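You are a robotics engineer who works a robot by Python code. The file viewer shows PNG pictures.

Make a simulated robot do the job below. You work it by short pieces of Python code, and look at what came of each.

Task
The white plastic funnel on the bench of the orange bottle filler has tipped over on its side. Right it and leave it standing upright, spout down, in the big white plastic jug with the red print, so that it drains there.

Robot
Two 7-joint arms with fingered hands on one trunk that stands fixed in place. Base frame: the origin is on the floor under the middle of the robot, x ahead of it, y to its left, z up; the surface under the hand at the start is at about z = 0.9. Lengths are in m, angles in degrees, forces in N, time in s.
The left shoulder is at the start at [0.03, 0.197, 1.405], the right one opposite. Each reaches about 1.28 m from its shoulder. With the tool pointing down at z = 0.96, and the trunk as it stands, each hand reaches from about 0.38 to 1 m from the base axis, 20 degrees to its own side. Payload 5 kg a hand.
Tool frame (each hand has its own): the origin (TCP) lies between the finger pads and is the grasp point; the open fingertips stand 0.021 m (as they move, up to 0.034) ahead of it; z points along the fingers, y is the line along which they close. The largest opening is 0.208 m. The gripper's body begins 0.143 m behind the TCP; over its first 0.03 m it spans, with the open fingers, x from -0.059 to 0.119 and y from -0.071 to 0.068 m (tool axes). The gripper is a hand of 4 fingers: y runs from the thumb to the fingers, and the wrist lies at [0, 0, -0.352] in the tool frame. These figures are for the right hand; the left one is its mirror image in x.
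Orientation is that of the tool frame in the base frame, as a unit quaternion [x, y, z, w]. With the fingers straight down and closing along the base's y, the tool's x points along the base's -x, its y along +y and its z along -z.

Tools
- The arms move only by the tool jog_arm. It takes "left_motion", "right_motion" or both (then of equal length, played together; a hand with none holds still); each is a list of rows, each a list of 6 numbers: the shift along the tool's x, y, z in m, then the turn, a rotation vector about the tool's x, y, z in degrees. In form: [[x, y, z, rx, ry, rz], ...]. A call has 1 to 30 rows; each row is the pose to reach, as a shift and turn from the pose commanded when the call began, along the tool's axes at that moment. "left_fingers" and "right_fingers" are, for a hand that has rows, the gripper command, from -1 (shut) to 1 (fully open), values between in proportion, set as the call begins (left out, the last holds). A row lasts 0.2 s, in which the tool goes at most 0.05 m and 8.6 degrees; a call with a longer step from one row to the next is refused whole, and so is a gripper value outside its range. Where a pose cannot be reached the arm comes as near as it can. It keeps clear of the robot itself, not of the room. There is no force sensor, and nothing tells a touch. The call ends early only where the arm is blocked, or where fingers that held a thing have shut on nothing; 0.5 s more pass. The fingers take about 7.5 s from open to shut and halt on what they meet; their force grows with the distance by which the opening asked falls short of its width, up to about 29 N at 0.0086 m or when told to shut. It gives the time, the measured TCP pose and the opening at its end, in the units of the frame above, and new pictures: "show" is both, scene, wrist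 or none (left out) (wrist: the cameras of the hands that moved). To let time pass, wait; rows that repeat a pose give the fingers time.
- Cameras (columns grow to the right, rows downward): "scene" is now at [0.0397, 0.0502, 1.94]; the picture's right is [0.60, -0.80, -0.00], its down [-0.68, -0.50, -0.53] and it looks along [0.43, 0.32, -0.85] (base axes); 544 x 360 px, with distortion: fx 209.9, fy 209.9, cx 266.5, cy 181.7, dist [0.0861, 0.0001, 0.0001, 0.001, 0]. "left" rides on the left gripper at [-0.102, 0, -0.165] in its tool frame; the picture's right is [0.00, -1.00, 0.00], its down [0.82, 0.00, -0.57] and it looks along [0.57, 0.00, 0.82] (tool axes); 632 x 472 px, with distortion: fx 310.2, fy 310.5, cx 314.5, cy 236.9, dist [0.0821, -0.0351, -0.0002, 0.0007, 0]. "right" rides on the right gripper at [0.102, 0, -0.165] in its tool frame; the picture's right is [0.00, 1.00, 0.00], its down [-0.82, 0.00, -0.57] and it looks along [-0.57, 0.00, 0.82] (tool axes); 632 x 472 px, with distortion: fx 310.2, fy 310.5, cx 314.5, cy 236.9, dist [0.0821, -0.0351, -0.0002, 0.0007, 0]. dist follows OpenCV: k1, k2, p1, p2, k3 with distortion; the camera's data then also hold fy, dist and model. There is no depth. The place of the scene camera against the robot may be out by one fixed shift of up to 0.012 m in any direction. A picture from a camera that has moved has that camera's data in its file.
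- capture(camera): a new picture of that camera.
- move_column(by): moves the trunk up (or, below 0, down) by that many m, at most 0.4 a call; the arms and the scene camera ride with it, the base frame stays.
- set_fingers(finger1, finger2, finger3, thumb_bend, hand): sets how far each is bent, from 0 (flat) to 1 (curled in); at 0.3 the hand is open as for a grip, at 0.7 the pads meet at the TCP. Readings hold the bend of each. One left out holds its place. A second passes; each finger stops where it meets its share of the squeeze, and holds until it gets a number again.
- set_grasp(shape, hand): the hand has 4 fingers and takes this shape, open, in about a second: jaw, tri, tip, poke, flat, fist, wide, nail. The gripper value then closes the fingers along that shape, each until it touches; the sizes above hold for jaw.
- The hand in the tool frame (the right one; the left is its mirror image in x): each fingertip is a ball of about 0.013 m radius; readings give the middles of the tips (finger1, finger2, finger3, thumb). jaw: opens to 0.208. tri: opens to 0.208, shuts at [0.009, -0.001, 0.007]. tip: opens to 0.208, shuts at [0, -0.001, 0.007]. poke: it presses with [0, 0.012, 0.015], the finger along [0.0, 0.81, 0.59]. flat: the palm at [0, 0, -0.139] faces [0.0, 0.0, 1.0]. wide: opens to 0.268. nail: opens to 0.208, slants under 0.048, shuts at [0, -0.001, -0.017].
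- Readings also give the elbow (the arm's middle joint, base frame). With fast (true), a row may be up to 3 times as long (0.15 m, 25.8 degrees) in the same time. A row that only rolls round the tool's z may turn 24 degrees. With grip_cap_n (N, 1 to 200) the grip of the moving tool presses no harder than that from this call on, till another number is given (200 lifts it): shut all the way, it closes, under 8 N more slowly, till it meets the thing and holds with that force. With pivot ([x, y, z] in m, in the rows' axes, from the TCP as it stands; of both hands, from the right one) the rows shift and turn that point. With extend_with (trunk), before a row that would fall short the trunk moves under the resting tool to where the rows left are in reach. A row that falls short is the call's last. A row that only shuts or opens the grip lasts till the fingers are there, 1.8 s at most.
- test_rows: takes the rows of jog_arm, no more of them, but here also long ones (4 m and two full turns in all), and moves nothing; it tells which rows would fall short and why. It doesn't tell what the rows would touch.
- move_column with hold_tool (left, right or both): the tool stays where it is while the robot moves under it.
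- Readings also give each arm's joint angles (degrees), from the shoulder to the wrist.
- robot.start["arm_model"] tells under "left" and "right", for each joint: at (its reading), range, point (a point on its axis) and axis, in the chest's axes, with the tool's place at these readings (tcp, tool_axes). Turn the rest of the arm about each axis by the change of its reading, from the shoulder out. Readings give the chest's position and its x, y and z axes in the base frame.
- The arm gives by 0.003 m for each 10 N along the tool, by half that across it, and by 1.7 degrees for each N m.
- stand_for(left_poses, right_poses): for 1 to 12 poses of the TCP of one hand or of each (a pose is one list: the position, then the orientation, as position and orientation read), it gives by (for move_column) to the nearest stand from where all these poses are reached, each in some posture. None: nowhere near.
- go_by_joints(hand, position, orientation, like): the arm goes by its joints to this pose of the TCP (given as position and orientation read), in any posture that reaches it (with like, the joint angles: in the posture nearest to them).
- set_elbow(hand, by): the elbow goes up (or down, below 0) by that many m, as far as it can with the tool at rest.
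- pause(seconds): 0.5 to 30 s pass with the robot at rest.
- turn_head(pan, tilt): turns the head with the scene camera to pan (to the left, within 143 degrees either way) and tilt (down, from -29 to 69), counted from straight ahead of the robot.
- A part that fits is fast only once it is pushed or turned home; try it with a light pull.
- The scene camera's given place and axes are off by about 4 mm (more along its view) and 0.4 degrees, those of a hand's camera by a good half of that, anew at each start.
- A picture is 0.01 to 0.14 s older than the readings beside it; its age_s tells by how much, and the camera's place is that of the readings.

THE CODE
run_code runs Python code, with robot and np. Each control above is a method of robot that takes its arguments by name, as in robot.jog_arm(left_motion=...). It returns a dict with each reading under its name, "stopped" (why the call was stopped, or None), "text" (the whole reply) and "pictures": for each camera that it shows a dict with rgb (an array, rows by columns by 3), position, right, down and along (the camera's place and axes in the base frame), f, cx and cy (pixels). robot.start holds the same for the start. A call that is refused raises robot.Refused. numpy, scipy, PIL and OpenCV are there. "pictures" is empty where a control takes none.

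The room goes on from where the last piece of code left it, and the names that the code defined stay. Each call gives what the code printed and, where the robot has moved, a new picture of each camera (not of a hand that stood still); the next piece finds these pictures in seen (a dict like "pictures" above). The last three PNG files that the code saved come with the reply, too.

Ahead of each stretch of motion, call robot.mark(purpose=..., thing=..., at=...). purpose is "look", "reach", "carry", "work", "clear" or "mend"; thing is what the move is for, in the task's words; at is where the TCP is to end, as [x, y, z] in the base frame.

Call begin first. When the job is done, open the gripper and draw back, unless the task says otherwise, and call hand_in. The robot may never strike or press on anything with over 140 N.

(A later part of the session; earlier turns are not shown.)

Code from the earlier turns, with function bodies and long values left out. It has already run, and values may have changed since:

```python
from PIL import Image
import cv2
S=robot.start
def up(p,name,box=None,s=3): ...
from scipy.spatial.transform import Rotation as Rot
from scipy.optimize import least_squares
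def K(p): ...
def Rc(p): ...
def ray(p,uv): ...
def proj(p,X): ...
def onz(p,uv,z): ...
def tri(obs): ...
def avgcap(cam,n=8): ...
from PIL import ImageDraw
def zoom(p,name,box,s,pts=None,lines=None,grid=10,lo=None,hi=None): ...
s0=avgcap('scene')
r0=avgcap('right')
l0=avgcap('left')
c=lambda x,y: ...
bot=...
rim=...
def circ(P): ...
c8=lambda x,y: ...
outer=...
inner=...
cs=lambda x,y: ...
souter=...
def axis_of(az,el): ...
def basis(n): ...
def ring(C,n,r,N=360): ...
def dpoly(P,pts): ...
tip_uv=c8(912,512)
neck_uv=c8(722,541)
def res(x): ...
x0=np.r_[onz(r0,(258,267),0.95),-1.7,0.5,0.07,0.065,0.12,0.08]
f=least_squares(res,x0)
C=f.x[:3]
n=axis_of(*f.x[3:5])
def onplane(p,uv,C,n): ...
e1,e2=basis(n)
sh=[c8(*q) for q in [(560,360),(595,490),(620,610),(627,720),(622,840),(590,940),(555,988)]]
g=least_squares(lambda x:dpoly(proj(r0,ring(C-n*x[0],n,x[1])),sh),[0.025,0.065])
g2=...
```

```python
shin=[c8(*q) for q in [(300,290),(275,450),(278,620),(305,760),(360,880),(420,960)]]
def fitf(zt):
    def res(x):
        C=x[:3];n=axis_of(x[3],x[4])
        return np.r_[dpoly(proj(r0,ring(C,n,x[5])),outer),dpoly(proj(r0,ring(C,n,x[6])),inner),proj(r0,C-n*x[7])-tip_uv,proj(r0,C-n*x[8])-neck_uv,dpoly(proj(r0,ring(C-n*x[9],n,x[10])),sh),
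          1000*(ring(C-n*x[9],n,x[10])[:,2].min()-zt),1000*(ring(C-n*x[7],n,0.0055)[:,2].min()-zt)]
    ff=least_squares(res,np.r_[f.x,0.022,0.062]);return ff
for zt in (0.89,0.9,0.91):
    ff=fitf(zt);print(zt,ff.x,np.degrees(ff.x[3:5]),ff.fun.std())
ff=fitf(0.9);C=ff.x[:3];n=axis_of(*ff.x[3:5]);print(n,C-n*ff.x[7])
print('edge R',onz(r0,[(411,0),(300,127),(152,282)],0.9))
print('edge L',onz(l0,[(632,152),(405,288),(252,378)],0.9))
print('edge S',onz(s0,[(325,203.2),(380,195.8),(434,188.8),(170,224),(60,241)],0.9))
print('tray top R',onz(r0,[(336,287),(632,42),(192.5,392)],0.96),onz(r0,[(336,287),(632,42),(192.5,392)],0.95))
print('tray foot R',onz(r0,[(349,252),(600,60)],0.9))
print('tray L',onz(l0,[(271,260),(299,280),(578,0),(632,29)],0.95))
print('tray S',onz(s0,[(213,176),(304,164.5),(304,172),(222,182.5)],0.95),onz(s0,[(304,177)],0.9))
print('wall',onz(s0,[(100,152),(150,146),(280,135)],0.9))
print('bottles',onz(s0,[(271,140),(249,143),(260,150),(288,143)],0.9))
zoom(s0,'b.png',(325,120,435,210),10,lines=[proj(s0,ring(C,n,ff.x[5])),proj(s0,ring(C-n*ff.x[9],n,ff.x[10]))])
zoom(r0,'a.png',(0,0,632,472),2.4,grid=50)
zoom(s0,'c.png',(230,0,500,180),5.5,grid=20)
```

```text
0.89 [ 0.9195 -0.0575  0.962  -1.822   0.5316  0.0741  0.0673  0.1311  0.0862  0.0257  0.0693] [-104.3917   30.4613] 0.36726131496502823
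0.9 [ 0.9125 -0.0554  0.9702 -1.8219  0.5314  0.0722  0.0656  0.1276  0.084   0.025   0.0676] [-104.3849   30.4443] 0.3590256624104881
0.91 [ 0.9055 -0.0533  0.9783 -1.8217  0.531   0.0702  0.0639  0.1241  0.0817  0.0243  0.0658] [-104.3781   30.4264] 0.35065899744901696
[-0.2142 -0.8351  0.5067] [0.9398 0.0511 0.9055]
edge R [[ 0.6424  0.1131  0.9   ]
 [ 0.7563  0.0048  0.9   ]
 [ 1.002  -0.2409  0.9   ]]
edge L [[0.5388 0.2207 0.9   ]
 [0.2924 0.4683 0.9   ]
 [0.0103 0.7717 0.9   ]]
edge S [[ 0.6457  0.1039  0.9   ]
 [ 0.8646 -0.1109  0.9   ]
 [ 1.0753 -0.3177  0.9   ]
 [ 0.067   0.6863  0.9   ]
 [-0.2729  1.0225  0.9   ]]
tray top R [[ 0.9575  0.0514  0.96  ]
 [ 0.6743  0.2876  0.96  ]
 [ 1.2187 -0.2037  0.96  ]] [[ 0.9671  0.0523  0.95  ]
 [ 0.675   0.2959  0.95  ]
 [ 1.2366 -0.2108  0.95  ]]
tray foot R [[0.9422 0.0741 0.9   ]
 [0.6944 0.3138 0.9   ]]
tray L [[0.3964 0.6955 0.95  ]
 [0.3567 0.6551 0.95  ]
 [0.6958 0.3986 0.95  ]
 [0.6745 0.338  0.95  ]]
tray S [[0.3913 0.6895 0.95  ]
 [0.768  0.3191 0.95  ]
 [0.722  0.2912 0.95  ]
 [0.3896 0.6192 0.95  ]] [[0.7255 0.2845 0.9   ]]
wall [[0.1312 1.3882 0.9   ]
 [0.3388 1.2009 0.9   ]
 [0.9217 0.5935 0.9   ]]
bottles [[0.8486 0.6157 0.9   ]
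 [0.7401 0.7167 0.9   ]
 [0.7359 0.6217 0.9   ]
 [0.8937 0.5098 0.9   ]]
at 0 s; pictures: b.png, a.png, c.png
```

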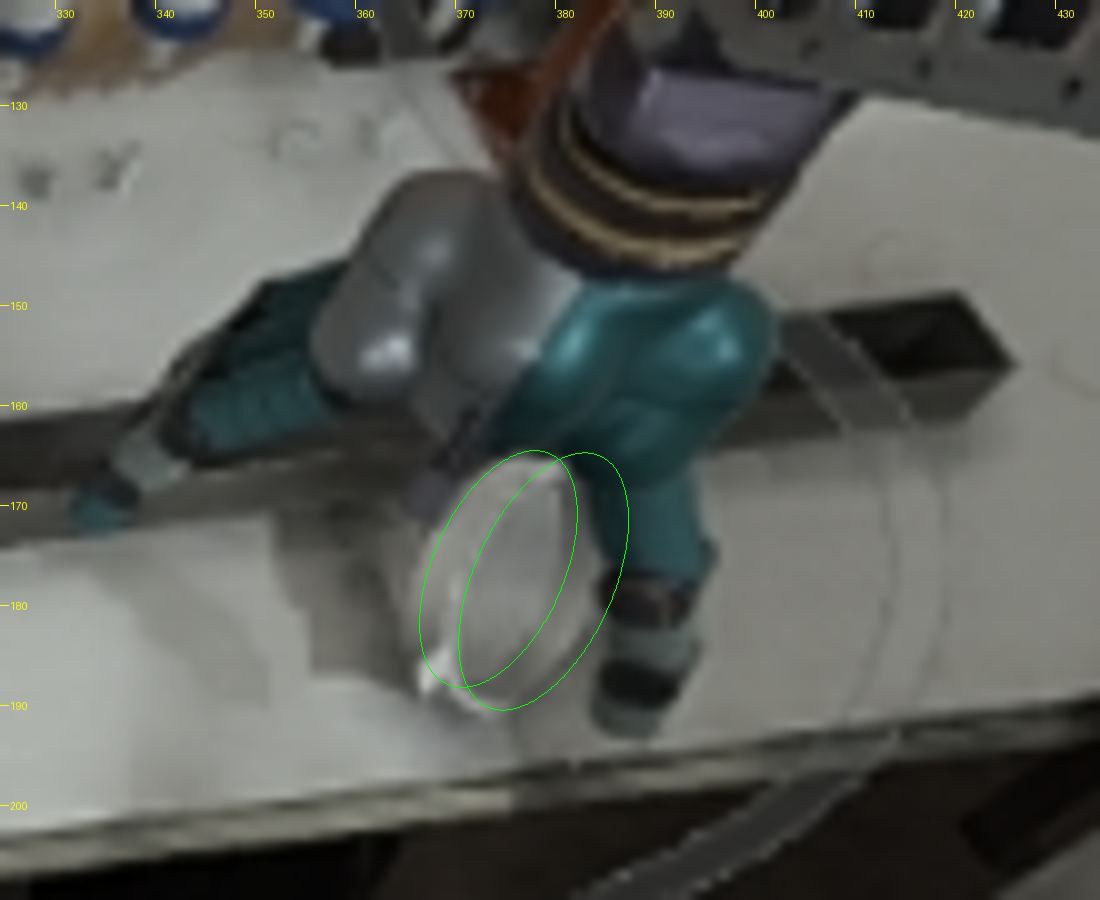

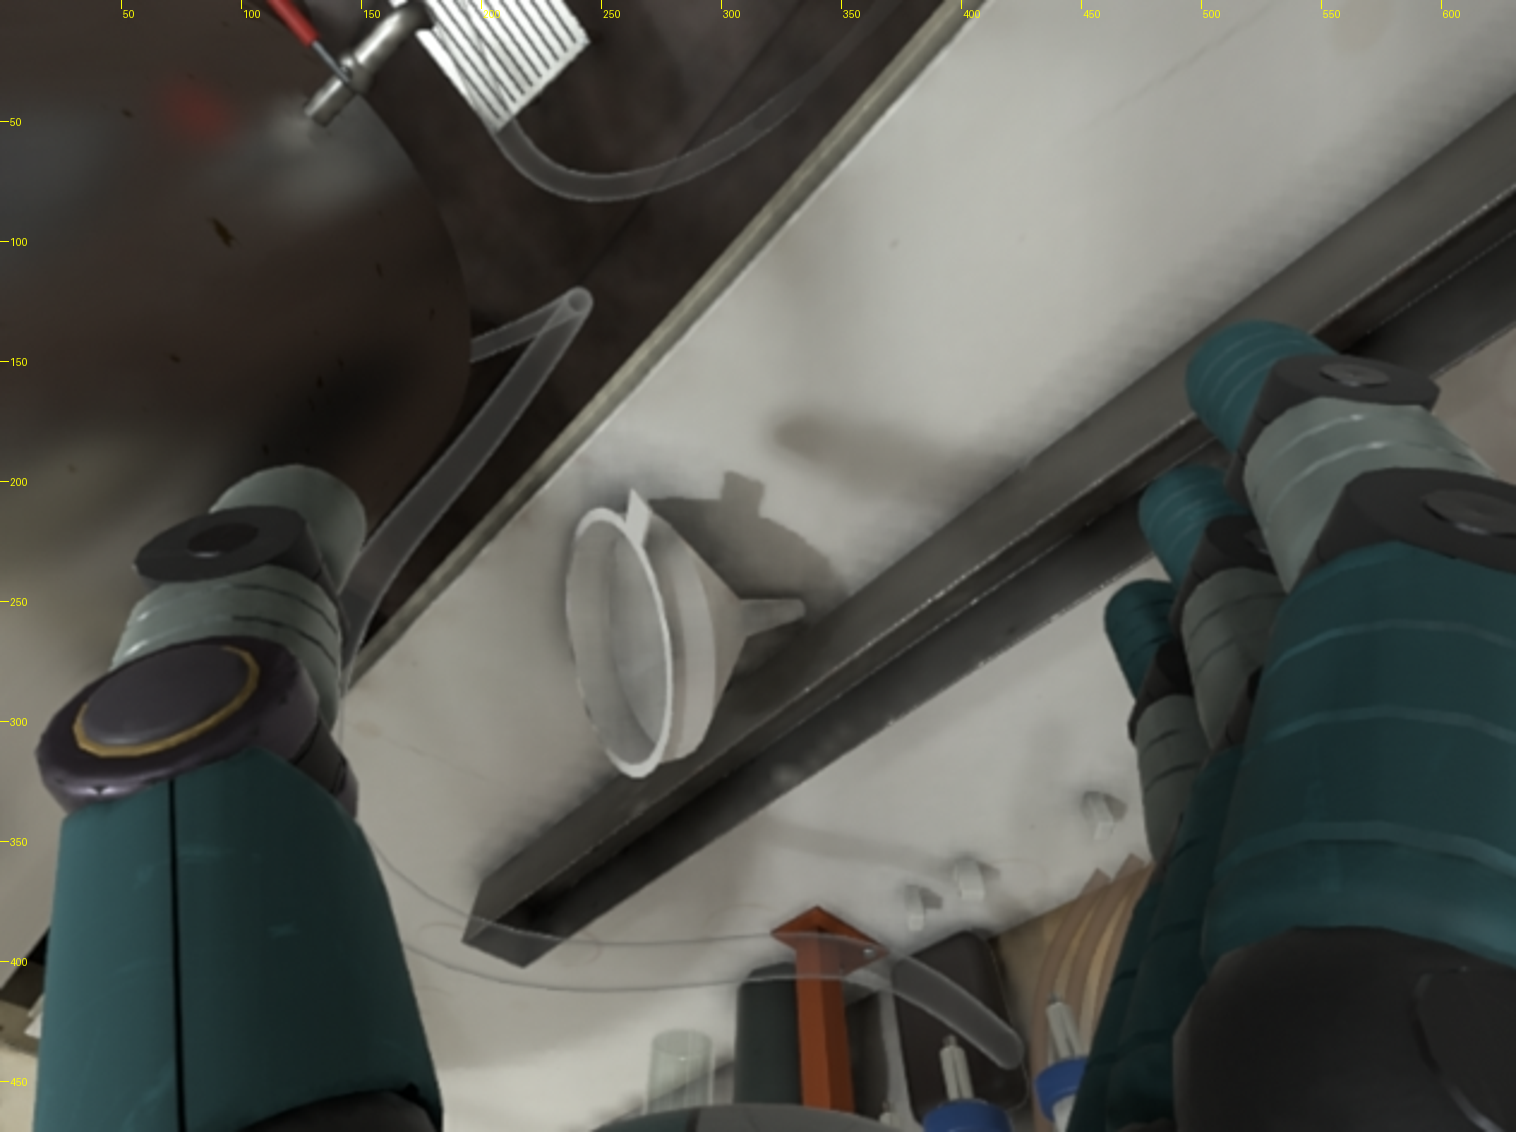

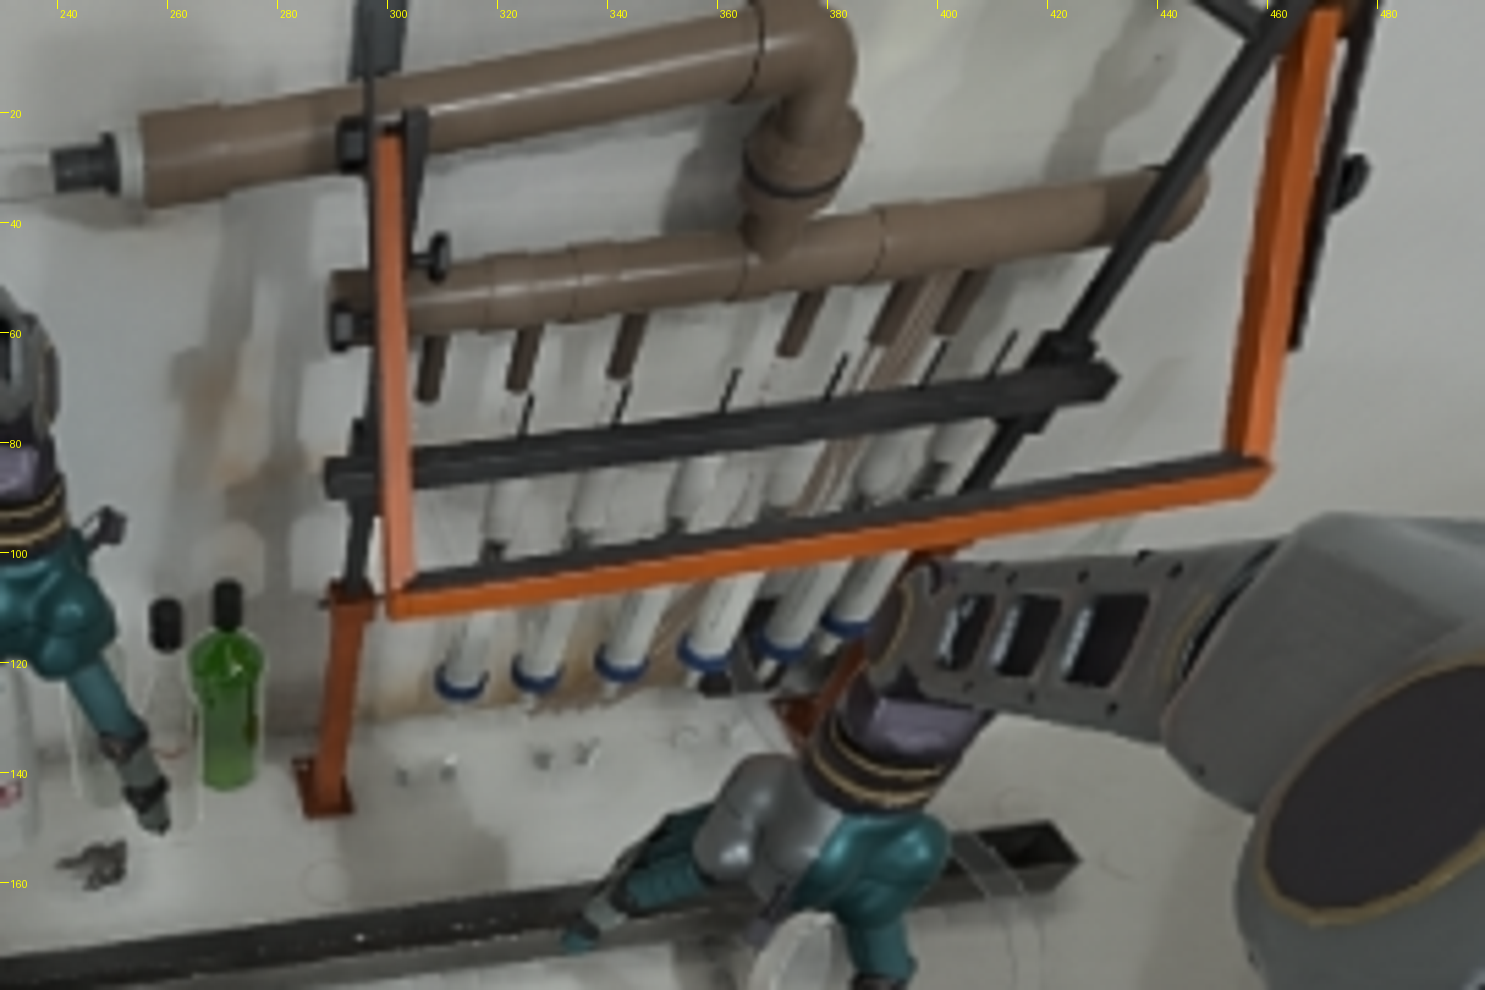

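```python
a=np.radians(-44.5);U=np.array([np.cos(a),np.sin(a),0]);W=np.array([-np.sin(a),np.cos(a),0]);Z=np.array([0,0,1.])
B=np.array([U,W,Z])
print('Lpost',B@onz(s0,(288.5,143),0.9),'Rpost',B@onz(s0,(375.5,130),0.9),B@onz(r0,(343,391),0.9))
print('jug',B@[0.623,0.786,1.1],'funnel',B@C)
for nm,uv in dict(Lcorner=(302,109),Rcorner=(458,85),Ltop=(300,24),Rtop=(470,2),Lposttop=(293,107),Rposttop=(400,100),barL=(289,86),barR=(432,68),pipeL=(290,55),pipeR=(449,35)).items():
    print(nm,[tuple((B@onz(s0,uv,z)).round(3).tolist()) for z in (1.15,1.2,1.25,1.3,1.35,1.4,1.5,1.6,1.7)])
print(B@np.array(S['right_position']))
```

```text
Lpost [0.2834 0.9895 0.9   ] Rpost [0.8795 1.0064 0.9   ] [0.8884 0.9892 0.9   ]
jug [-0.1066  0.9973  1.1   ] funnel [0.6897 0.6    0.9702]
Lcorner [(0.34, 1.003, 1.15), (0.318, 0.943, 1.2), (0.296, 0.884, 1.25), (0.274, 0.825, 1.3), (0.252, 0.765, 1.35), (0.23, 0.706, 1.4), (0.186, 0.587, 1.5), (0.142, 0.468, 1.6), (0.098, 0.349, 1.7)]
Rcorner [(1.236, 1.029, 1.15), (1.157, 0.968, 1.2), (1.079, 0.907, 1.25), (1.0, 0.846, 1.3), (0.921, 0.785, 1.35), (0.843, 0.724, 1.4), (0.685, 0.601, 1.5), (0.528, 0.479, 1.6), (0.371, 0.357, 1.7)]
Ltop [(0.549, 1.952, 1.15), (0.514, 1.833, 1.2), (0.479, 1.713, 1.25), (0.444, 1.594, 1.3), (0.408, 1.474, 1.35), (0.373, 1.355, 1.4), (0.303, 1.115, 1.5), (0.232, 0.876, 1.6), (0.162, 0.637, 1.7)]
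Rtop [(1.872, 1.937, 1.15), (1.753, 1.819, 1.2), (1.634, 1.7, 1.25), (1.515, 1.581, 1.3), (1.396, 1.463, 1.35), (1.277, 1.344, 1.4), (1.039, 1.107, 1.5), (0.802, 0.87, 1.6), (0.564, 0.633, 1.7)]
Lposttop [(0.294, 1.028, 1.15), (0.275, 0.967, 1.2), (0.256, 0.906, 1.25), (0.237, 0.845, 1.3), (0.218, 0.784, 1.35), (0.199, 0.723, 1.4), (0.161, 0.601, 1.5), (0.123, 0.479, 1.6), (0.085, 0.357, 1.7)]
Rposttop [(0.886, 0.975, 1.15), (0.83, 0.917, 1.2), (0.773, 0.859, 1.25), (0.717, 0.802, 1.3), (0.66, 0.744, 1.35), (0.603, 0.686, 1.4), (0.49, 0.571, 1.5), (0.377, 0.456, 1.6), (0.264, 0.34, 1.7)]
barL [(0.311, 1.218, 1.15), (0.291, 1.145, 1.2), (0.27, 1.072, 1.25), (0.25, 0.999, 1.3), (0.23, 0.926, 1.35), (0.21, 0.853, 1.4), (0.17, 0.707, 1.5), (0.13, 0.56, 1.6), (0.09, 0.414, 1.7)]
barR [(1.194, 1.214, 1.15), (1.118, 1.141, 1.2), (1.042, 1.068, 1.25), (0.966, 0.995, 1.3), (0.89, 0.923, 1.35), (0.814, 0.85, 1.4), (0.662, 0.704, 1.5), (0.51, 0.559, 1.6), (0.358, 0.413, 1.7)]
pipeL [(0.386, 1.548, 1.15), (0.361, 1.454, 1.2), (0.336, 1.36, 1.25), (0.311, 1.266, 1.3), (0.286, 1.172, 1.35), (0.262, 1.078, 1.4), (0.212, 0.89, 1.5), (0.162, 0.702, 1.6), (0.112, 0.515, 1.7)]
pipeR [(1.485, 1.539, 1.15), (1.39, 1.446, 1.2), (1.296, 1.352, 1.25), (1.202, 1.259, 1.3), (1.107, 1.165, 1.35), (1.013, 1.072, 1.4), (0.824, 0.885, 1.5), (0.635, 0.699, 1.6), (0.446, 0.512, 1.7)]
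[0.5209 0.5444 1.111 ]
at 0 s; pictures: none, as the robot has not moved
```

```python
robot.mark(purpose="look",thing="white plastic funnel and the room beside it",at=list(S['right_position']))
r=robot.turn_head(pan=-12,tilt=57)
s1=avgcap('scene');print({a:b for a,b in s1.items() if a!='rgb'})
zoom(s1,'a.png',(0,0,544,360),3,grid=20)
```

```text
{'position': array([ 0.0536, -0.0117,  1.9407]), 'right': array([-0.208 , -0.9781,  0.0031]), 'down': array([-0.8222,  0.1732, -0.5423]), 'along': array([ 0.5299, -0.1153, -0.8402]), 'f': 209.9, 'cx': 266.5, 'cy': 181.7, 'fy': 209.9, 'dist': array([0.0861, 0.0001, 0.0001, 0.001 , 0.    ]), 'model': 'radial', 'age_s': 0.035}
at 2 s; pictures: scene, a.png
```

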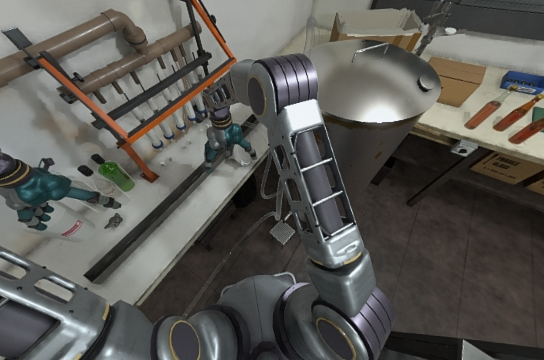

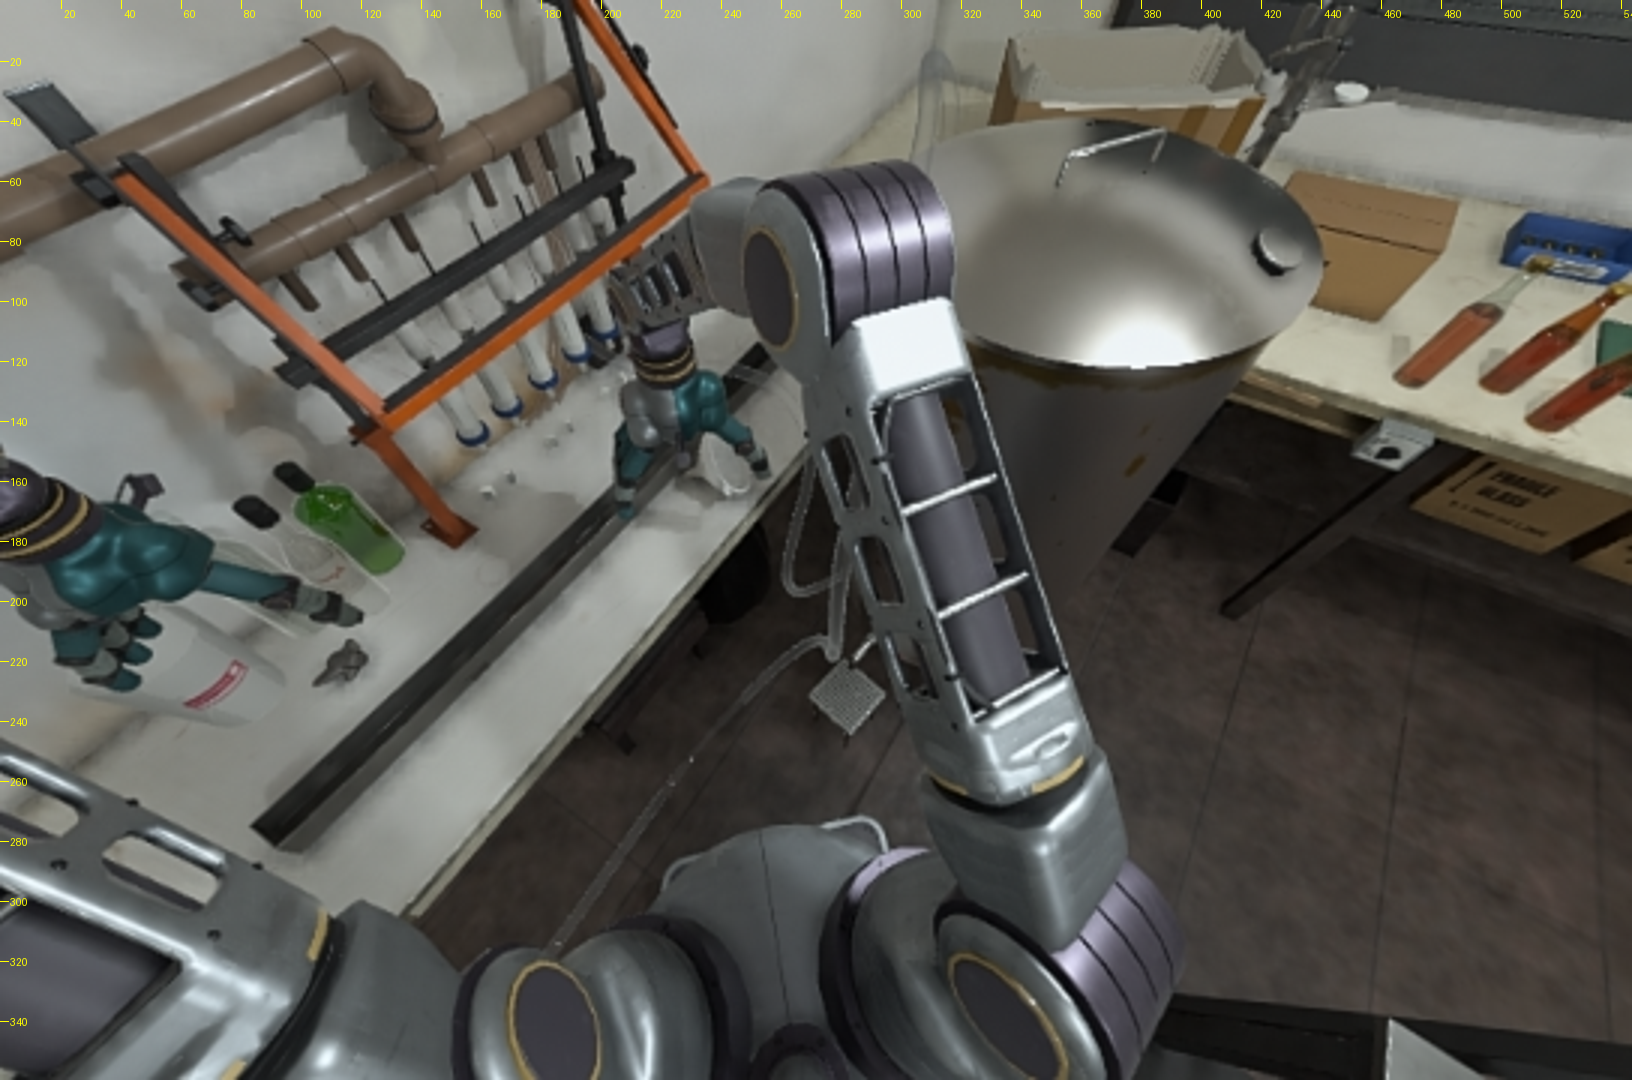

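```python
c3=lambda x,y:(x/3-.5,y/3-.5)
lid=[c3(*q) for q in [(940,140),(1000,124),(1090,118),(1190,138),(1260,172),(1305,215),(1322,262),(1305,310),(1260,345),(1200,363),(1130,368),(1040,360),(975,338)]]
for z in (1.0,1.1,1.15,1.2,1.25,1.3,1.35,1.4): print(z,circ(onz(s1,lid,z)))
c24=lambda x,y:(x/2.4-.5,y/2.4-.5)
tb=[c24(*q) for q in [(362,92),(410,150),(447,220),(468,300),(470,350),(460,410)]]
for z in (0,0.05,0.1,0.2): print('b',z,circ(onz(r0,tb,z)))
# silhouettes
def sil(p,uvs):
    for uv in uvs:
        d=ray(p,uv);print(p['position'][:2],np.degrees(np.arctan2(d[1],d[0])))
sil(r0,[c24(460,410),c24(400,510)])
sil(s1,[c3(1250,365),c3(1150,500),c3(1085,585)])
sil(s0,[c3(1325,600),c3(1200,680)])
zoom(r0,'a.png',(0,0,300,472),2.6,grid=50,lo=0,hi=90)
zoom(s0,'b.png',(330,170,470,330),6,grid=20,lo=0,hi=140)
```

```text
1.0 (array([ 1.4466, -1.0365]), np.float64(0.5246620266147425), np.float64(0.004133201118682704))
1.1 (array([ 1.2985, -0.9276]), np.float64(0.46888845091423204), np.float64(0.003693826066202447))
1.15 (array([ 1.2245, -0.8731]), np.float64(0.4410016630639743), np.float64(0.0034741385399622037))
1.2 (array([ 1.1504, -0.8186]), np.float64(0.41311487521372164), np.float64(0.0032544510137220892))
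1.25 (array([ 1.0764, -0.7642]), np.float64(0.3852280873634606), np.float64(0.003034763487481898))
1.3 (array([ 1.0023, -0.7097]), np.float64(0.3573412995132014), np.float64(0.0028150759612417))
1.35 (array([ 0.9283, -0.6552]), np.float64(0.3294545116629431), np.float64(0.002595388435001514))
1.4 (array([ 0.8543, -0.6008]), np.float64(0.30156772381268737), np.float64(0.0023757009087613202))
b 0 (array([ 0.9676, -0.8683]), np.float64(0.4175328798799028), np.float64(0.0023473542493734297))
b 0.05 (array([ 0.9552, -0.8334]), np.float64(0.40118084416752714), np.float64(0.0022554237155999026))
b 0.1 (array([ 0.9428, -0.7985]), np.float64(0.38482880845514683), np.float64(0.0021634931818263863))
b 0.2 (array([ 0.9181, -0.7287]), np.float64(0.3521247370303935), np.float64(0.001979632114279246))
[0.6516 0.0227] -44.816353777287894
[0.6516 0.0227] -43.11955971995515
[ 0.0536 -0.0117] -53.41320417012955
[ 0.0536 -0.0117] -53.9649050064758
[ 0.0536 -0.0117] -54.166418798695275
[0.0397 0.0502] -22.692700653069235
[0.0397 0.0502] -22.684558929136724
at 2 s; pictures: a.png, b.png
```

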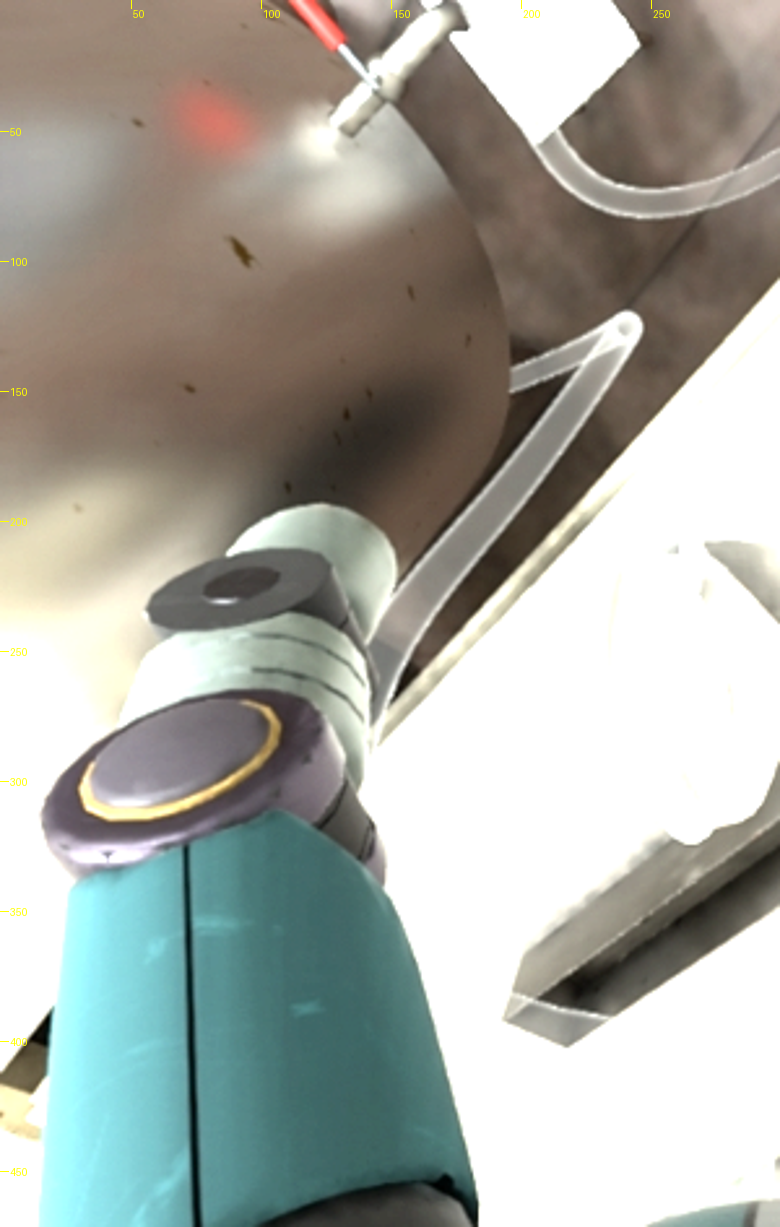

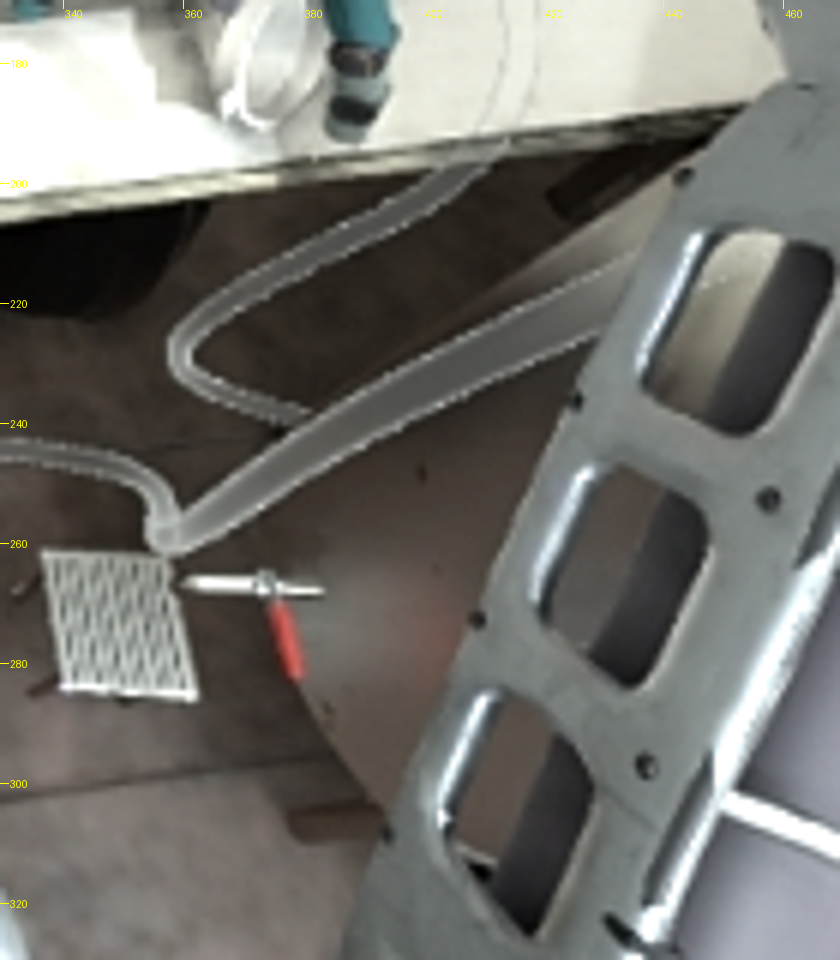

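```python
sil(s0,[(360,258),(390,241),(410,230),(432,219)])
sil(r0,[(240,125),(200,180),(170,220),(145,255)])
sil(s1,[(278,217),(281,195),(308,50),(311,25)])
def curve_tri(pa,A,pb,Bc):
    Bc=np.array(Bc,float)
    for uv in A:
        d=ray(pa,uv);ts=np.linspace(0.2,2.2,1000);X=pa['position']+ts[:,None]*d
        e=np.abs(dpoly(Bc,proj(pb,X)));i=e.argmin();print(X[i],round(e[i],1))
curve_tri(s0,[(360,258),(390,241),(410,230),(432,219)],r0,[(240,125),(200,180),(170,220),(145,255),(100,318)])
AM=S['arm_model']
def chest(r): return np.array(r['chest position']),np.array(r['chest axes']).T
def fk(h,q,ch=None,all=False):
    m=AM[h];cp,cR=ch or chest(S)
    R=np.eye(3);t=np.zeros(3);P=[]
    for i in range(7):
        p=np.array(m['point'][i]);ax=np.array(m['axis'][i]);ax=ax/np.linalg.norm(ax)
        P.append(cp+cR@(R@p+t))
        Ri=Rot.from_rotvec(ax*np.radians(q[i]-m['at'][i])).as_matrix()
        t=R@(p-Ri@p)+t;R=R@Ri
    pos=cp+cR@(R@np.array(m['tcp'])+t);Rt=cR@R@np.array(m['tool_axes']).T
    return (pos,Rt,np.array(P)) if all else (pos,Rt)
print(fk('left',S['left_joint angles'],all=True))
e1,e2=basis(n)
def grasp(C,n,phi,alpha,theta=0,rad=0.060,dep=0.008):
    e1,e2=basis(n);ph=np.radians(phi)
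    rh=np.cos(ph)*e2-np.sin(ph)*e1
    y=-rh;z=-n;x=np.cross(y,z)
    R=np.array([x,y,z]).T@Rot.from_euler('XY',[-alpha,theta],degrees=True).as_matrix()
    mid=C+rad*rh-0.0155*n   # middle between the tip centres
    return mid-dep*R[:,2],R
tank=np.array([0.885,-0.625])
for phi in (40,50,58):
  for al in (8,12,16):
    p,R=grasp(C,n,phi,al);w=p-0.352*R[:,2]
    print(phi,al,p,w,round(np.linalg.norm(w-[0.03,0.197,1.405]),3),round(np.linalg.norm(w[:2]-tank)-0.31,3),robot.stand_for(left_poses=[list(p)+list(Rot.from_matrix(R).as_quat())])['text'][:150])
```

```text
[0.0397 0.0502] -24.789005605492246
[0.0397 0.0502] -25.18408744964863
[0.0397 0.0502] -25.368191799399227
[0.0397 0.0502] -25.714721294037282
[0.6516 0.0227] -40.597959191676196
[0.6516 0.0227] -41.033865545512526
[0.6516 0.0227] -41.25656019846213
[0.6516 0.0227] -41.1275564569377
[ 0.0536 -0.0117] -20.152253493360053
[ 0.0536 -0.0117] -20.344824546380618
[ 0.0536 -0.0117] -22.36327347946308
[ 0.0536 -0.0117] -22.105807555870825
[ 0.4621 -0.1449  0.9622] 23.1
[ 0.5534 -0.1914  1.0652] 4.0
[ 0.5006 -0.1684  1.2769] 2.1
[ 1.3324 -0.5723  0.3496] 0.0
(array([0.5809, 0.6295, 1.147 ]), array([[-1.    , -0.0007,  0.0015],
       [-0.0008,  1.    ,  0.001 ],
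       [-0.0015,  0.001 , -1.    ]]), array([[0.0308, 0.1365, 1.2376],
       [0.0307, 0.1975, 1.4049],
       [0.0925, 0.2647, 1.5156],
       [0.2658, 0.4385, 1.7474],
       [0.3796, 0.5135, 1.6902],
       [0.5803, 0.6292, 1.4992],
       [0.5805, 0.6292, 1.4292]]))
40 8 [ 0.882  -0.0164  1.0067] [ 0.7815 -0.2812  1.2157] 0.911 0.049 by: None
40 12 [ 0.8817 -0.016   1.007 ] [ 0.7694 -0.2643  1.2298] 0.889 0.069 by: -0.1
40 16 [ 0.8814 -0.0156  1.0073] [ 0.7579 -0.2462  1.2428] 0.868 0.09 by: -0.1
50 8 [ 0.8737 -0.0182  1.0002] [ 0.7667 -0.2845  1.204 ] 0.903 0.05 by: None
50 12 [ 0.8734 -0.0178  1.0005] [ 0.7512 -0.2683  1.2155] 0.879 0.071 by: -0.1
50 16 [ 0.873  -0.0174  1.0007] [ 0.7364 -0.2509  1.2259] 0.855 0.092 by: -0.1
58 8 [ 0.868  -0.0203  0.9943] [ 0.7564 -0.2884  1.1933] 0.899 0.05 by: -0.2
58 12 [ 0.8676 -0.02    0.9945] [ 0.7386 -0.2731  1.2024] 0.874 0.071 by: -0.1
58 16 [ 0.8672 -0.0196  0.9946] [ 0.7215 -0.2565  1.2104] 0.85 0.093 by: -0.1
at 2 s; pictures: scene
```

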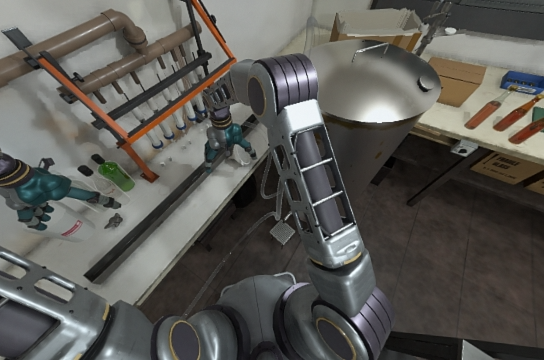

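```python
def ik(h,p,R,q0,ch=None,wq=1e-4):
    rg=np.array(AM[h]['range'])
    def res(q):
        pp,RR=fk(h,q,ch);return np.r_[(pp-p)*10,Rot.from_matrix(RR@R.T).as_rotvec()*2,(q-np.array(q0))*wq]
    s=least_squares(res,np.clip(q0,rg[:,0]+1,rg[:,1]-1),bounds=(rg[:,0],rg[:,1]));return s.x,np.linalg.norm(s.fun[:3])/10
def pose(p,R): return [float(v) for v in p]+[float(v) for v in Rot.from_matrix(R).as_quat()]
for phi,al,th in [(50,12,0),(50,16,0),(55,16,0),(50,20,0),(55,20,0),(40,16,-8),(40,16,8),(50,25,0)]:
    p,R=grasp(C,n,phi,al,th)
    for back in (0,0.045):
        pp=p-back*R[:,2]
        q,e=ik('left',pp,R,S['left_joint angles'])
        P=fk('left',q,all=True)[2]
        print(phi,al,th,back,q.round(0),round(e,4),'elbow',P[3].round(2),'d',np.linalg.norm(P[5]-P[1]).round(3),'tank',(np.linalg.norm(P[5][:2]-tank)-0.31).round(3),robot.stand_for(left_poses=[pose(pp,R)])['text'][:100])
```

```text
50 12 0 0 [-35.  92. -20.  47. -52.  72.  -0.] 0.0 elbow [ 0.43 -0.07  1.45] d 0.879 tank 0.071 by: -0.1
50 12 0 0.045 [-38.  90. -19.  47. -51.  75.  -1.] 0.0 elbow [ 0.42 -0.08  1.46] d 0.878 tank 0.047 by: -0.1
50 16 0 0 [-36.  87. -18.  55. -56.  66.   3.] 0.0 elbow [ 0.43 -0.06  1.48] d 0.855 tank 0.092 by: -0.1
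50 16 0 0.045 [-38.  85. -17.  56. -55.  69.   4.] 0.0 elbow [ 0.42 -0.07  1.5 ] d 0.851 tank 0.072 by: -0.1
55 16 0 0 [-37.  87. -19.  57. -56.  65.  10.] 0.0 elbow [ 0.42 -0.07  1.48] d 0.851 tank 0.093 by: -0.1
55 16 0 0.045 [-39.  85. -17.  58. -56.  68.  10.] 0.0 elbow [ 0.41 -0.08  1.5 ] d 0.847 tank 0.074 by: -0.1
50 20 0 0 [-36.  83. -17.  62. -59.  61.   7.] 0.0 elbow [ 0.43 -0.05  1.51] d 0.832 tank 0.115 by: 0.0
50 20 0 0.045 [-38.  81. -15.  64. -59.  63.   7.] 0.0 elbow [ 0.42 -0.06  1.54] d 0.825 tank 0.098 by: 0.0
55 20 0 0 [-37.  84. -18.  64. -60.  60.  14.] 0.0 elbow [ 0.42 -0.06  1.51] d 0.827 tank 0.116 by: -0.1
55 20 0 0.045 [-39.  81. -16.  66. -60.  62.  15.] 0.0 elbow [ 0.41 -0.07  1.53] d 0.82 tank 0.1 by: 0.0
40 16 -8 0 [-30.  90. -15.  40. -46.  75. -20.] 0.0 elbow [ 0.45 -0.03  1.45] d 0.895 tank 0.086 by: None
40 16 -8 0.045 [-33.  88. -15.  39. -45.  78. -20.] 0.0 elbow [ 0.44 -0.05  1.46] d 0.895 tank 0.061 by: None
40 16 8 0 [-37.  87. -19.  59. -61.  64.  -1.] 0.0 elbow [ 0.42 -0.07  1.49] d 0.842 tank 0.1 by: -0.1
40 16 8 0.045 [-40.  85. -17.  61. -61.  66.  -0.] 0.0 elbow [ 0.41 -0.08  1.51] d 0.836 tank 0.083 by: -0.1
50 25 0 0 [-35.  79. -16.  70. -64.  54.  11.] 0.0 elbow [ 0.43 -0.03  1.54] d 0.803 tank 0.144 by: 0.0
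50 25 0 0.045 [-37.  76. -14.  73. -64.  56.  12.] 0.0 elbow [ 0.41 -0.04  1.57] d 0.793 tank 0.131 by: 0.0
at 2 s; pictures: scene
```

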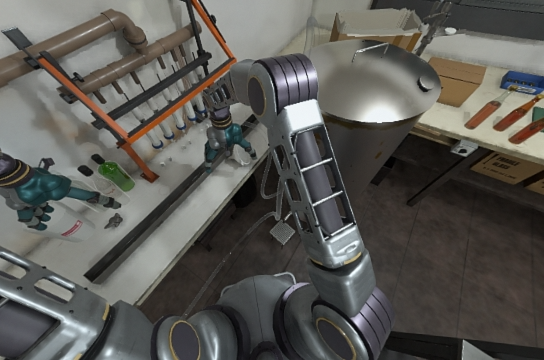

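```python
from scipy.spatial.transform import Slerp
from math import comb
def cur(r,h): return np.array(r[h+'_position']),Rot.from_quat(r[h+'_orientation']).as_matrix()
def bez(P,t):
    P=np.array(P);k=len(P)-1;t=np.array(t)[:,None]
    return sum(comb(k,i)*t**i*(1-t)**(k-i)*P[i] for i in range(k+1))
def ease(t): return t*t*(3-2*t)
def path(ctrl,R0,R1,N,rwin=(0,1)):
    D=bez(ctrl,np.linspace(0,1,400));L=np.r_[0,np.cumsum(np.linalg.norm(np.diff(D,axis=0),axis=1))]+np.arange(400)*1e-12
    t=np.arange(1,N+1)/N;s=ease(t)
    P=np.array([np.interp(s*L[-1],L,D[:,i]) for i in range(3)]).T
    sr=ease(np.clip((t-rwin[0])/(rwin[1]-rwin[0]),0,1))
    Rs=Slerp([0,1],Rot.from_matrix([R0,R1]))(sr).as_matrix()
    return list(zip(P,Rs))
def rows(p0,R0,pp): return [[float(v) for v in np.r_[R0.T@(p-p0),Rot.from_matrix(R0.T@R).as_rotvec(degrees=True)]] for p,R in pp]
def steps(rw):
    a=np.array([[0]*6]+rw);d=np.diff(a,axis=0);return np.linalg.norm(d[:,:3],axis=1).max(),np.linalg.norm(d[:,3:],axis=1).max()
st=robot.capture(camera='scene')
print(st.keys())
if 'left_position' not in st: st=r
pl,Rl=cur(st,'left');pr,Rr=cur(st,'right')
pg,Rg=grasp(C,n,52,18)
p1=pg-0.06*Rg[:,2]-0.03*Rg[:,1]
bb=lambda u,w,z:B.T@np.array([u,w,z])
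PL=path([pl,bb(-0.04,0.50,1.24),p1+[-0.16,0.07,0.11],p1],Rl,Rg,30,(0.2,1))
Rr1=Rot.from_euler('z',-20,degrees=True).as_matrix()@Rr
PR=path([pr,[0.46,-0.12,1.11],[0.33,-0.48,1.11]],Rr,Rr1,24);PR+= [PR[-1]]*6
rl=rows(pl,Rl,PL);rr=rows(pr,Rr,PR);print(steps(rl),steps(rr),p1)
ql=np.array(st['left_joint angles']);qr=np.array(st['right_joint angles'])
for i in range(0,30,2):
    ql,_=ik('left',*PL[i+1],ql);qr,_=ik('right',*PR[i+1],qr)
    A=fk('left',ql,all=True)[2];Bq=fk('right',qr,all=True)[2]
    print(i+1,(B@PL[i+1][0]).round(2),'wr',(B@A[5]).round(2),'el',A[3].round(2),'tank',(np.linalg.norm(A[5][:2]-[0.879,-0.619])-0.3).round(3),'| R',PR[i+1][0].round(2),Bq[3].round(2),qr.round(0))
print(robot.test_rows(left_motion=rl,right_motion=rr)['text'])
```

```text
dict_keys(['stopped', 'text', 'taken', 'pictures'])
(np.float64(0.042783926386367764), np.float64(9.537660277367875)) (np.float64(0.042039633271717856), np.float64(1.2471064814814812)) [ 0.8288 -0.0342  1.0485]
1 [-0.03  0.85  1.15] wr [-0.03  0.85  1.5 ] el [0.26 0.44 1.75] tank 0.98 | R [0.74 0.02 1.11] [ 0.4  -0.12  1.71] [-27.  53. -15.  83. -10.  51. -66.]
3 [-0.03  0.82  1.15] wr [-0.03  0.82  1.51] el [0.24 0.43 1.77] tank 0.964 | R [ 0.71 -0.    1.11] [ 0.38 -0.13  1.73] [-28.  49. -16.  91. -10.  48. -65.]
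5 [-0.02  0.77  1.16] wr [-0.02  0.78  1.52] el [0.22 0.41 1.79] tank 0.935 | R [ 0.66 -0.03  1.11] [ 0.35 -0.15  1.76] [-29.  44. -18. 100. -11.  43. -63.]
7 [0.   0.72 1.18] wr [0.01 0.72 1.53] el [0.19 0.4  1.81] tank 0.884 | R [ 0.61 -0.07  1.11] [ 0.32 -0.18  1.79] [-29.  38. -20. 111. -12.  38. -62.]
9 [0.04 0.66 1.18] wr [0.07 0.65 1.54] el [0.18 0.38 1.83] tank 0.801 | R [ 0.55 -0.12  1.11] [ 0.29 -0.21  1.81] [-29.  32. -23. 122. -14.  33. -61.]
11 [0.1  0.61 1.19] wr [0.16 0.59 1.53] el [0.2  0.35 1.83] tank 0.692 | R [ 0.49 -0.19  1.11] [ 0.25 -0.25  1.83] [-28.  25. -28. 130. -18.  29. -62.]
13 [0.17 0.57 1.18] wr [0.27 0.53 1.52] el [0.26 0.3  1.82] tank 0.568 | R [ 0.44 -0.25  1.11] [ 0.21 -0.29  1.84] [-25.  19. -33. 137. -22.  27. -64.]
15 [0.26 0.54 1.17] wr [0.38 0.47 1.49] el [0.32 0.24 1.79] tank 0.443 | R [ 0.4  -0.32  1.11] [ 0.18 -0.33  1.84] [-21.  13. -38. 140. -26.  26. -68.]
17 [0.34 0.53 1.15] wr [0.48 0.42 1.45] el [0.37 0.17 1.74] tank 0.331 | R [ 0.37 -0.38  1.11] [ 0.15 -0.36  1.84] [-15.   9. -42. 141. -28.  26. -75.]
19 [0.41 0.53 1.13] wr [0.56 0.37 1.41] el [0.4  0.1  1.69] tank 0.24 | R [ 0.35 -0.43  1.11] [ 0.13 -0.37  1.84] [ -9.   7. -44. 140. -27.  26. -82.]
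21 [0.48 0.53 1.11] wr [0.61 0.33 1.37] el [0.42 0.05 1.65] tank 0.176 | R [ 0.33 -0.47  1.11] [ 0.12 -0.38  1.84] [ -5.   7. -45. 138. -25.  27. -88.]
23 [0.54 0.54 1.09] wr [0.64 0.31 1.33] el [0.43 0.02 1.61] tank 0.138 | R [ 0.33 -0.48  1.11] [ 0.12 -0.38  1.84] [ -4.   7. -45. 137. -24.  27. -90.]
25 [0.58 0.55 1.07] wr [0.66 0.3  1.3 ] el [ 0.43 -0.    1.58] tank 0.118 | R [ 0.33 -0.48  1.11] [ 0.12 -0.38  1.84] [ -4.   7. -45. 137. -24.  27. -90.]
27 [0.61 0.55 1.05] wr [0.67 0.29 1.28] el [ 0.44 -0.01  1.56] tank 0.111 | R [ 0.33 -0.48  1.11] [ 0.12 -0.38  1.84] [ -4.   7. -45. 137. -24.  27. -90.]
29 [0.62 0.56 1.05] wr [0.67 0.29 1.28] el [ 0.44 -0.01  1.55] tank 0.11 | R [ 0.33 -0.48  1.11] [ 0.12 -0.38  1.84] [ -4.   7. -45. 137. -24.  27. -90.]
every row is in reach
left fingertips at the last pose, as now bent (base frame): [[0.875, -0.124, 0.978], [0.901, -0.116, 1.004], [0.927, -0.107, 1.029], [0.761, 0.056, 1.087]]
right fingertips at the last pose, as now bent (base frame): [[0.334, -0.36, 1.101], [0.369, -0.373, 1.101], [0.403, -0.385, 1.101], [0.288, -0.594, 1.104]]
at 2 s; pictures: scene
```

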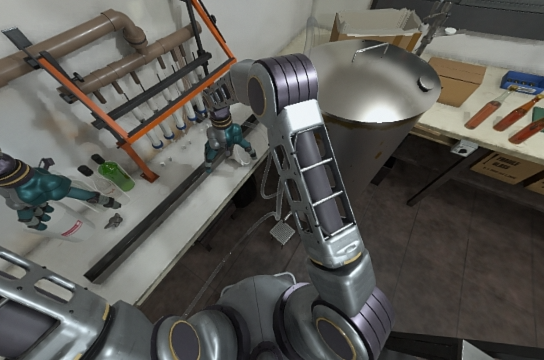

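```python
PL=path([pl,bb(-0.04,0.50,1.26),p1+[-0.16,0.07,0.11],p1],Rl,Rg,30,(0.06,1))
rl=rows(pl,Rl,PL);print(steps(rl))
t=robot.test_rows(left_motion=rl,right_motion=rr)['text'];print(t[:80])
assert t.startswith('every row')
robot.mark(purpose="reach",thing="white plastic funnel",at=[float(v) for v in pg])
r=robot.jog_arm(left_motion=rl,right_motion=rr,left_fingers=-0.33)
print(r['text'])
l1=avgcap('left');s2=avgcap('scene');r2=avgcap('right')
def funnel_lines(p,C,n,x=None):
    x=ff.x if x is None else x
    return [proj(p,ring(C,n,x[5])),proj(p,ring(C,n,x[6])),proj(p,ring(C-n*x[9],n,x[10])),proj(p,ring(C-n*x[8],n,0.012)),proj(p,ring(C-n*x[7],n,0.0055))]
zoom(l1,'a.png',(0,0,632,472),2.4,grid=50,lines=funnel_lines(l1,C,n))
zoom(s2,'b.png',(0,160,130,270),9,lo=70,hi=190)
```

```text
(np.float64(0.04299227272487249), np.float64(8.12603295597693))
every row is in reach
left fingertips at the last pose, as now bent (base frame)
t: 4.2
left_position: [0.4954, 0.455, 1.1874]
left_orientation: [0.226, 0.968, 0.084, -0.07]
left_finger_gap: 0.0753
left_shape: jaw
left_bend: [0.57, 0.57, 0.57, 0.54]
left_fingertips: [[-0.0371, 0.0468, 0.0093], [-0.0004, 0.0468, 0.0092], [0.0368, 0.0477, 0.0092], [-0.0002, -0.0566, 0.0059]]
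left_joint angles: [-0.4, 14.6, -17.7, 118.5, -36.8, 50.0, 73.0]
left_elbow: [0.1899, 0.3622, 1.8284]
right_position: [0.5647, -0.1012, 1.1185]
right_orientation: [0.029, 1.0, -0.008, 0.009]
right_finger_gap: 0.2065
right_shape: jaw
right_bend: [0.3, 0.3, 0.3, 0.3]
right_fingertips: [[0.0371, 0.116, 0.0097], [0.0006, 0.1157, 0.0084], [-0.0366, 0.116, 0.0092], [-0.0002, -0.1298, -0.0001]]
right_joint angles: [-30.3, 32.6, -21.3, 119.2, -16.7, 34.5, -61.1]
right_elbow: [0.2861, -0.2033, 1.8125]
left joints allow a turn about the tool's z of: [250.0, -190.0]
right joints allow a turn about the tool's z of: [310.0, -140.0]
trunk travel left (down, up): [-0.258, 0.232]
chest position: [0.0035, 0.0017, 1.4042]
chest axes: [[1.0, -0.0038, -0.003], [0.0038, 1.0, -0.0017], [0.003, 0.0017, 1.0]]
head pan, tilt: [-12.0, 57.0]
stopped in row 11 (right hand): the arm was blocked; the commanded pose is now the measured one
at 4 s; pictures: scene, right, left, a.png, b.png
```

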